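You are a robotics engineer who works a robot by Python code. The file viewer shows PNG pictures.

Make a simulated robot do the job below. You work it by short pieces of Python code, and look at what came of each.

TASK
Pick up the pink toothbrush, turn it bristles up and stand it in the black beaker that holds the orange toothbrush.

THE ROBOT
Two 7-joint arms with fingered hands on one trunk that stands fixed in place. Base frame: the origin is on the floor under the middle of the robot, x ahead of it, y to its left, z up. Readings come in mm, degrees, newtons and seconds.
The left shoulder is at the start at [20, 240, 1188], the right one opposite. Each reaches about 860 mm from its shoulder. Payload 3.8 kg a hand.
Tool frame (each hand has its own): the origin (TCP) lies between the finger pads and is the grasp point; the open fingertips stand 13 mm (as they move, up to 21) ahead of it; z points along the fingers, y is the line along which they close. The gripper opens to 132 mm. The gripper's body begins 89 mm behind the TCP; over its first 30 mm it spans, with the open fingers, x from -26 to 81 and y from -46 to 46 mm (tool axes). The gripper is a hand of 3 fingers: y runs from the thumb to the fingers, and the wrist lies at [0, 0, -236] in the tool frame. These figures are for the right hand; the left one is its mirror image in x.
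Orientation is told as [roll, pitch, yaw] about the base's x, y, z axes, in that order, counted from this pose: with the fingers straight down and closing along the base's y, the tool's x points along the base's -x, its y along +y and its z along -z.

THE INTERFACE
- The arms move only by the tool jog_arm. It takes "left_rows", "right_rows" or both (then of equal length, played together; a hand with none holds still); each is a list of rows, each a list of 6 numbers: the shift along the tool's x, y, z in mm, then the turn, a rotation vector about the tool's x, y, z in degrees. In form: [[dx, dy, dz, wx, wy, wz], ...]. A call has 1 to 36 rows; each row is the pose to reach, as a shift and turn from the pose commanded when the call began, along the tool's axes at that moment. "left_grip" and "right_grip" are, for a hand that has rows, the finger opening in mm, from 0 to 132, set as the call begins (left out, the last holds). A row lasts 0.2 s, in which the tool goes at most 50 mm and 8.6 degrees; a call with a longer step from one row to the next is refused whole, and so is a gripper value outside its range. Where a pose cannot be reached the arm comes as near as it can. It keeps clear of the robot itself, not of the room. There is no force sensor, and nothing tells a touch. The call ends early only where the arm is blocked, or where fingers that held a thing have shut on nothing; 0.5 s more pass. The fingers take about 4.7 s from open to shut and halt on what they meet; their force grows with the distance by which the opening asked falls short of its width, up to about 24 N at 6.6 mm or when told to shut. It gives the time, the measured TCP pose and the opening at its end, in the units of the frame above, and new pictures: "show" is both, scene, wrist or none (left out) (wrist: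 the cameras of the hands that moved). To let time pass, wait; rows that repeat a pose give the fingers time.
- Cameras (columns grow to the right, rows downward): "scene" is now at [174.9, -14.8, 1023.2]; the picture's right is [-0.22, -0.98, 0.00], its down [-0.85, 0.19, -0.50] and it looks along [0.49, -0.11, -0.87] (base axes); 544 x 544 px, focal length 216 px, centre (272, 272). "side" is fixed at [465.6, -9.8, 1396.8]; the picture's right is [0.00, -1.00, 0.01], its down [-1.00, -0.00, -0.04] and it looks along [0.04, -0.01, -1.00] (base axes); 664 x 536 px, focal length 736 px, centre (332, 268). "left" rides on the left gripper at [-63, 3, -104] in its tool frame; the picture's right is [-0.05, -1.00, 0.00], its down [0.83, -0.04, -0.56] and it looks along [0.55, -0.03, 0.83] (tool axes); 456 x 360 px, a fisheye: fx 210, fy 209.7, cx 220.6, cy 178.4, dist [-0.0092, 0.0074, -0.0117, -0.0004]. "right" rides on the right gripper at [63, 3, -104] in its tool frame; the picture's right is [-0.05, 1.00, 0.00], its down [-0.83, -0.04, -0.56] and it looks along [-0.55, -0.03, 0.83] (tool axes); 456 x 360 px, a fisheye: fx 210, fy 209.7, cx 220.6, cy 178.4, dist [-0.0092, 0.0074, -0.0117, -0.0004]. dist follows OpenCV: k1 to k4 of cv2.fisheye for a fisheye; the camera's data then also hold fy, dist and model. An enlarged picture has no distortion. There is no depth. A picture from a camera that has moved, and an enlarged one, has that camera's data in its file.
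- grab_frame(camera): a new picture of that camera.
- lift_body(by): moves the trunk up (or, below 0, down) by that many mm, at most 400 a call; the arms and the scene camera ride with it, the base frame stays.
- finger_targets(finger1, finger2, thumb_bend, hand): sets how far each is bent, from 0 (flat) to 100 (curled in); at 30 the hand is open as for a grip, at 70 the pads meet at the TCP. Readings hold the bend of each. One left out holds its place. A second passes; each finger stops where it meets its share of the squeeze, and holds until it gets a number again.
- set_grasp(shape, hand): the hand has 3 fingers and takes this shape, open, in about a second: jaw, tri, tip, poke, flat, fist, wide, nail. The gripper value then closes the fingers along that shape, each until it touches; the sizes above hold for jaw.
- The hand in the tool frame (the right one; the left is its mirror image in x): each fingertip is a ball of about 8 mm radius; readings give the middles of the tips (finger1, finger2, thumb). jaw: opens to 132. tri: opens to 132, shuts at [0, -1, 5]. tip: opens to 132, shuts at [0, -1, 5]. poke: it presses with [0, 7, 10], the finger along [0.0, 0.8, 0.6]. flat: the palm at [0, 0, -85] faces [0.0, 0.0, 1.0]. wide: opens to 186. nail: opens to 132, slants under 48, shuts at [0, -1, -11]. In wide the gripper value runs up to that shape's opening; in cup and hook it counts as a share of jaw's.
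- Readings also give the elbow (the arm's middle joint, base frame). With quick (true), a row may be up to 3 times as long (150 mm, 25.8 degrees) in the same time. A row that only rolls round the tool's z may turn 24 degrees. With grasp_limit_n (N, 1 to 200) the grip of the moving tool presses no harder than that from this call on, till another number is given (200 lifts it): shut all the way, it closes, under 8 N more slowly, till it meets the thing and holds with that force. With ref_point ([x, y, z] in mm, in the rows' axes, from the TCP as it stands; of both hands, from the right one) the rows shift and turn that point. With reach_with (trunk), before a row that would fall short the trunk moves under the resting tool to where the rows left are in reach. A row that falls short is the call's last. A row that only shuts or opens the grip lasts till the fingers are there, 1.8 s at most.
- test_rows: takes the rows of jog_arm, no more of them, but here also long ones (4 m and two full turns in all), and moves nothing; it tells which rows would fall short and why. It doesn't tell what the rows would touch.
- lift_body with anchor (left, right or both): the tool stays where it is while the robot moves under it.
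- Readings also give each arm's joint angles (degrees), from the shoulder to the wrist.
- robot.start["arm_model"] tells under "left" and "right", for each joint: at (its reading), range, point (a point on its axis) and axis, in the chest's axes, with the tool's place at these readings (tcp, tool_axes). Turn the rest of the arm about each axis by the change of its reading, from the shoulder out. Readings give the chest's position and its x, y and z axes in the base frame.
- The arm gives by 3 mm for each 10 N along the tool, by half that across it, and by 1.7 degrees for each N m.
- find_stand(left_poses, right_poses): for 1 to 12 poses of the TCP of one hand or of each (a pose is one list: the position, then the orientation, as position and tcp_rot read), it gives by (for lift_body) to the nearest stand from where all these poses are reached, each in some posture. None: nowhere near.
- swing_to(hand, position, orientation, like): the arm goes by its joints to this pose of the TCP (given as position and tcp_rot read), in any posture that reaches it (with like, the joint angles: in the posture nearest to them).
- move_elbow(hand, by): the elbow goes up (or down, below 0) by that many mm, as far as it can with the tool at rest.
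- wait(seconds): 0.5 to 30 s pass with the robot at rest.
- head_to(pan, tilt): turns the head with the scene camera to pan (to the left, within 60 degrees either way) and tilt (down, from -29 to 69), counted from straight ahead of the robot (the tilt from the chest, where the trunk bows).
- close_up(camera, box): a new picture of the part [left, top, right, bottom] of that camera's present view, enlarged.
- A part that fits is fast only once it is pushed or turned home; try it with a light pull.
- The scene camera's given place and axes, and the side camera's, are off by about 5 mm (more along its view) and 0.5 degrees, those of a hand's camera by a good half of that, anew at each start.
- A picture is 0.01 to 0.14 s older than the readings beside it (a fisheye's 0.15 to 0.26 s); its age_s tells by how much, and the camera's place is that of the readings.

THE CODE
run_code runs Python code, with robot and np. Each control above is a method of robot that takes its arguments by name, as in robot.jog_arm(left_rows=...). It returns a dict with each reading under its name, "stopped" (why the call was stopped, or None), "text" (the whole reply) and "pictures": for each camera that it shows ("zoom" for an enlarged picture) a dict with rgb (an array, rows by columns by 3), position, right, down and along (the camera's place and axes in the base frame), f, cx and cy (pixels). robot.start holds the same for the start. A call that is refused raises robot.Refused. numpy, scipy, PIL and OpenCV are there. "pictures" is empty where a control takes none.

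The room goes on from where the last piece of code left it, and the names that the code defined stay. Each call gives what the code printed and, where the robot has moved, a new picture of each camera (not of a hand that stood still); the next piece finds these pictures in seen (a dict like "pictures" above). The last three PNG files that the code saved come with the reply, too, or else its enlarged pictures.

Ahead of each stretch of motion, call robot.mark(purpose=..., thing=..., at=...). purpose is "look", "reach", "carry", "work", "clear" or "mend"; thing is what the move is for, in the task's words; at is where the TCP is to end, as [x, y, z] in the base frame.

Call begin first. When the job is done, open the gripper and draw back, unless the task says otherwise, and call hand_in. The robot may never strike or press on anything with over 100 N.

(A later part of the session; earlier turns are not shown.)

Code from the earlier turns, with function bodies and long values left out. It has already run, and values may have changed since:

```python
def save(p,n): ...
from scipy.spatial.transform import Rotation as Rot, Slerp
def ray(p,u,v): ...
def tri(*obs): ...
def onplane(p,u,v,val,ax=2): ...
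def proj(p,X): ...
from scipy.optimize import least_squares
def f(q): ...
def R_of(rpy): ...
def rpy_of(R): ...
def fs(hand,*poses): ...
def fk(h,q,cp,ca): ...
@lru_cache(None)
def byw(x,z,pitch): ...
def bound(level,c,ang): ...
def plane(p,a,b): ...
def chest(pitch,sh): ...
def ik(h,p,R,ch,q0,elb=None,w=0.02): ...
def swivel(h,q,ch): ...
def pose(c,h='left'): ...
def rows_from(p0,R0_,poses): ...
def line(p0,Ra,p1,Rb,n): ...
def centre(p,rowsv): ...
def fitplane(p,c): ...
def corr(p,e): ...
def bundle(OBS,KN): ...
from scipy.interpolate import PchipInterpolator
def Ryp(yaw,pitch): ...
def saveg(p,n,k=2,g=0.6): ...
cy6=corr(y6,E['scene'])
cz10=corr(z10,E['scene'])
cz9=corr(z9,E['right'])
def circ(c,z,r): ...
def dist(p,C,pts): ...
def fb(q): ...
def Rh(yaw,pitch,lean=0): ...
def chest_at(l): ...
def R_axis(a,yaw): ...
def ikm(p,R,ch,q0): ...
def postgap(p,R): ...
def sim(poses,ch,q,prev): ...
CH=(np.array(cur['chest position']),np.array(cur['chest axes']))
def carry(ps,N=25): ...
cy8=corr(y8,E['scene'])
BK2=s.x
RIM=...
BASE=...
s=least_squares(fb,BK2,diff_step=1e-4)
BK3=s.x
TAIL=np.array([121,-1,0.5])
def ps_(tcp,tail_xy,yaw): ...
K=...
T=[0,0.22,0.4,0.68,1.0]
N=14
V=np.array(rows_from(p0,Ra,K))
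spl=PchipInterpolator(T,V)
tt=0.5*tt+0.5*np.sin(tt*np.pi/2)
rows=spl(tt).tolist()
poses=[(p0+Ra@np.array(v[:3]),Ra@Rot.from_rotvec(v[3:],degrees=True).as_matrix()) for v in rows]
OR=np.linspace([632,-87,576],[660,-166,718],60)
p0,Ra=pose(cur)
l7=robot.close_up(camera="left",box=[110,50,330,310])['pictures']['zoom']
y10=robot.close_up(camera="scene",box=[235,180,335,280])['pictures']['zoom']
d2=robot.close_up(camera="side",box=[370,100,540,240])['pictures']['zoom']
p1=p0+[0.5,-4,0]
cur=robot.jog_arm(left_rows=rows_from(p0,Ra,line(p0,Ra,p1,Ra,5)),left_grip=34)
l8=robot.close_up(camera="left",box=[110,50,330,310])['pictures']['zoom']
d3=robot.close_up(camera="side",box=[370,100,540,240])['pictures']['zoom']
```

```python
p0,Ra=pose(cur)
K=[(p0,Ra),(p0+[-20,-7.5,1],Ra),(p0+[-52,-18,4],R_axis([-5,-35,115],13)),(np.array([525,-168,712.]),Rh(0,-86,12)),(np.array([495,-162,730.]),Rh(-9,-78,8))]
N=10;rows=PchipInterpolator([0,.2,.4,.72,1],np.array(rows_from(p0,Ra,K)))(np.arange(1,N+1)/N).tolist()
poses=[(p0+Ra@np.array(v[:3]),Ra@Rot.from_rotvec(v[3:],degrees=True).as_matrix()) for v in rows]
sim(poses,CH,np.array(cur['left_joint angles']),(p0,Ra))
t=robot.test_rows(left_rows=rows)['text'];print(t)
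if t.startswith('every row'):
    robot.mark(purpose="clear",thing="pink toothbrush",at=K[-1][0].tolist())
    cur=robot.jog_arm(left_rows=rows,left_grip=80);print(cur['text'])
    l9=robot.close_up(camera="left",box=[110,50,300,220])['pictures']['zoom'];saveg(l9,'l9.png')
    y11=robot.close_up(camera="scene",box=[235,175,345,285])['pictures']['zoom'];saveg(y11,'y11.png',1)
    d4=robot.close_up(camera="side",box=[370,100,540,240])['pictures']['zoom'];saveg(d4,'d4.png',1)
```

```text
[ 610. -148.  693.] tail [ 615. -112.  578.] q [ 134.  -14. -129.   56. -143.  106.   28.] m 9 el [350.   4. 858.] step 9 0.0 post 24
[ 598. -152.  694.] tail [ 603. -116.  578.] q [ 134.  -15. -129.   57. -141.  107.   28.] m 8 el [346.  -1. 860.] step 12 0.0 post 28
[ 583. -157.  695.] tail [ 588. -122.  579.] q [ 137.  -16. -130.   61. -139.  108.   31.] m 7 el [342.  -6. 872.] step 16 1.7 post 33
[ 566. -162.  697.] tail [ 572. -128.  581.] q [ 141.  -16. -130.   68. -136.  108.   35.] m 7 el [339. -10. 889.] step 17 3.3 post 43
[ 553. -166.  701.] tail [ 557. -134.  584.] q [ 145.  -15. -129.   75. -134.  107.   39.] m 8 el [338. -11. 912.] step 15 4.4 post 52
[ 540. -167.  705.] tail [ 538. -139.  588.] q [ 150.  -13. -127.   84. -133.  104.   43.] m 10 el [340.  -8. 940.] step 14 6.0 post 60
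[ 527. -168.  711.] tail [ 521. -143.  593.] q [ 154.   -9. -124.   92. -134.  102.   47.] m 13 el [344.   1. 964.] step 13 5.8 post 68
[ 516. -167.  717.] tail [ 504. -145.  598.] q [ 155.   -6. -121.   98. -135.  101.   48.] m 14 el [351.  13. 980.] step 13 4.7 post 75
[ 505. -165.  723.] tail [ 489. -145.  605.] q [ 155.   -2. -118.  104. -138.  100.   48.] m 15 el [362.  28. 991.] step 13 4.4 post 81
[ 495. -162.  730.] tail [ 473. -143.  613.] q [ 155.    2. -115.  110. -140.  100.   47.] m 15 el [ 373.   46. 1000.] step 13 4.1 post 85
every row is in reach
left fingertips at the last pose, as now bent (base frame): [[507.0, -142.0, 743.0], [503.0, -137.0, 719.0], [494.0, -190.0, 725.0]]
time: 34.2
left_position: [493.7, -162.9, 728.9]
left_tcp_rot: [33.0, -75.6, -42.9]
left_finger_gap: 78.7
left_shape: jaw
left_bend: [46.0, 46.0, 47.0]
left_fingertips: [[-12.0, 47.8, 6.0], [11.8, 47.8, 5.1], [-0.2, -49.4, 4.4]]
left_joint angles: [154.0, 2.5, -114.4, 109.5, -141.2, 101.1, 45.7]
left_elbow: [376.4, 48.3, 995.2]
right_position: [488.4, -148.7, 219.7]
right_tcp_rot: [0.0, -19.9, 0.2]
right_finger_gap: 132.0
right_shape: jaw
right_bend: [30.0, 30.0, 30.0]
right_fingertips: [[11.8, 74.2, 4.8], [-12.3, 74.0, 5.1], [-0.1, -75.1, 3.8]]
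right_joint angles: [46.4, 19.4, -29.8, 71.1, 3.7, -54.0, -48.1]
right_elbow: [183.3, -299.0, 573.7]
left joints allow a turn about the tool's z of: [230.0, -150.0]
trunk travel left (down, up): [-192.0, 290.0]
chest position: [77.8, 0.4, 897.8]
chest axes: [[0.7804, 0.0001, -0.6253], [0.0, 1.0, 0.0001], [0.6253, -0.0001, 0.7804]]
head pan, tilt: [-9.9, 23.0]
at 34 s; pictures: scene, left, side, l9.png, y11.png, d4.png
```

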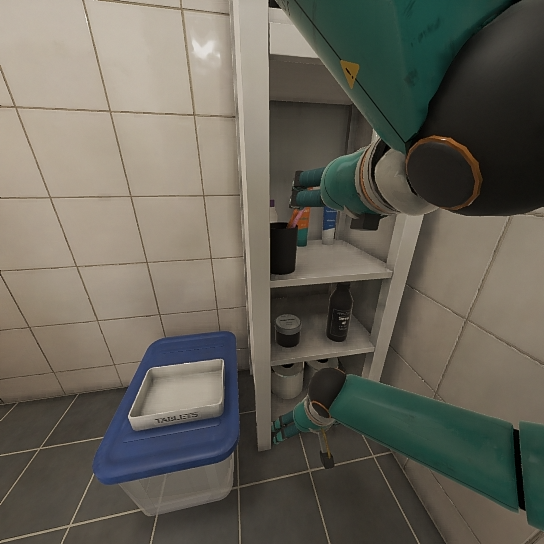

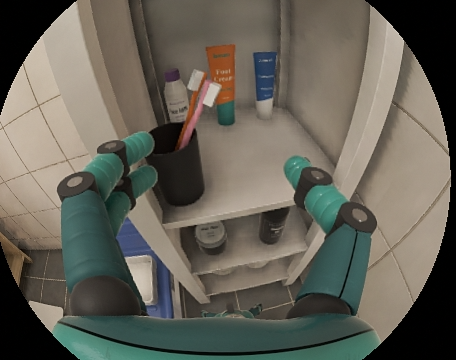

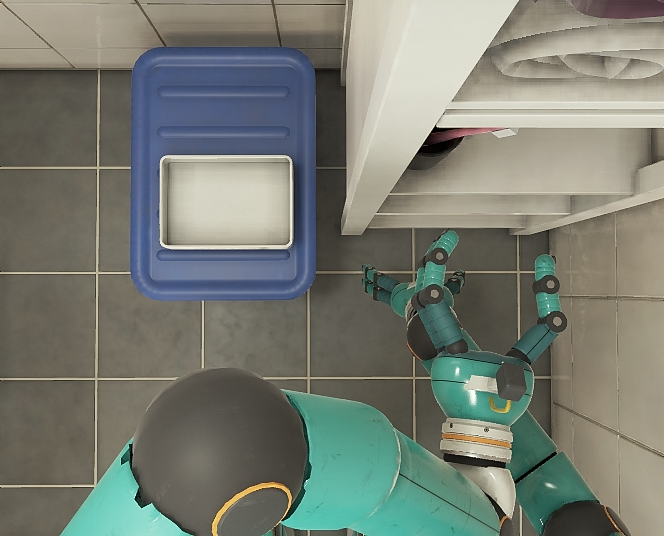

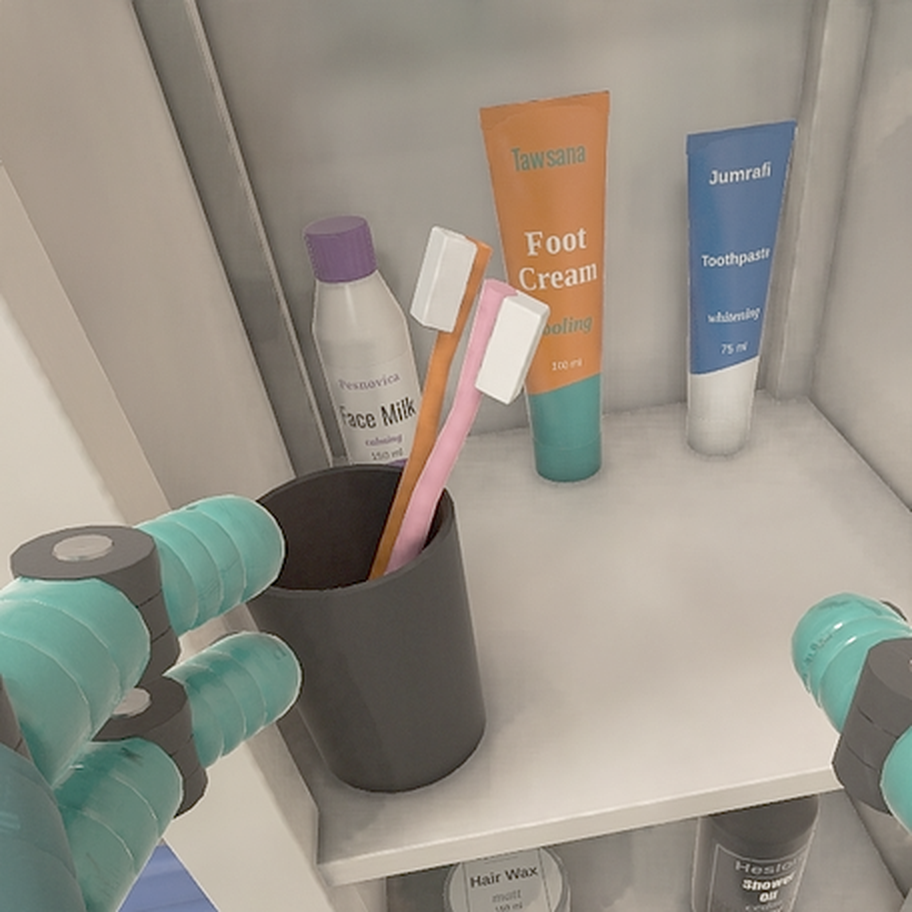

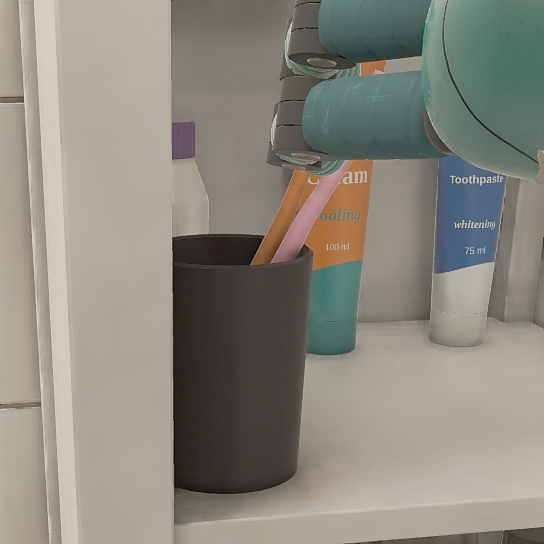

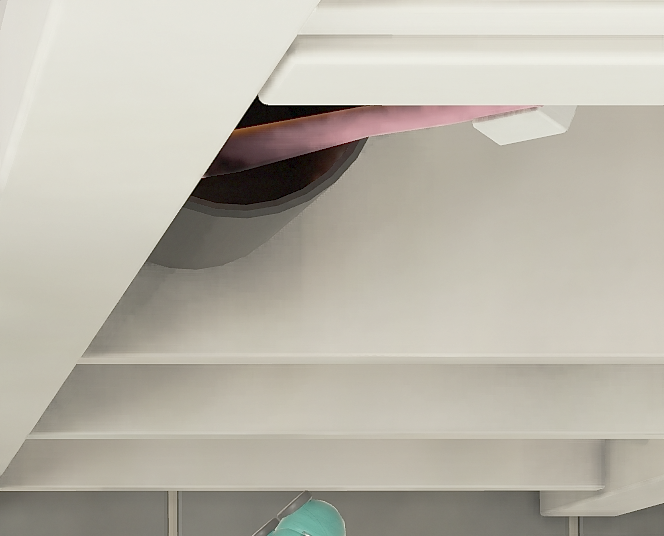

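Request:
hand_in()

```text
Handed in.
```

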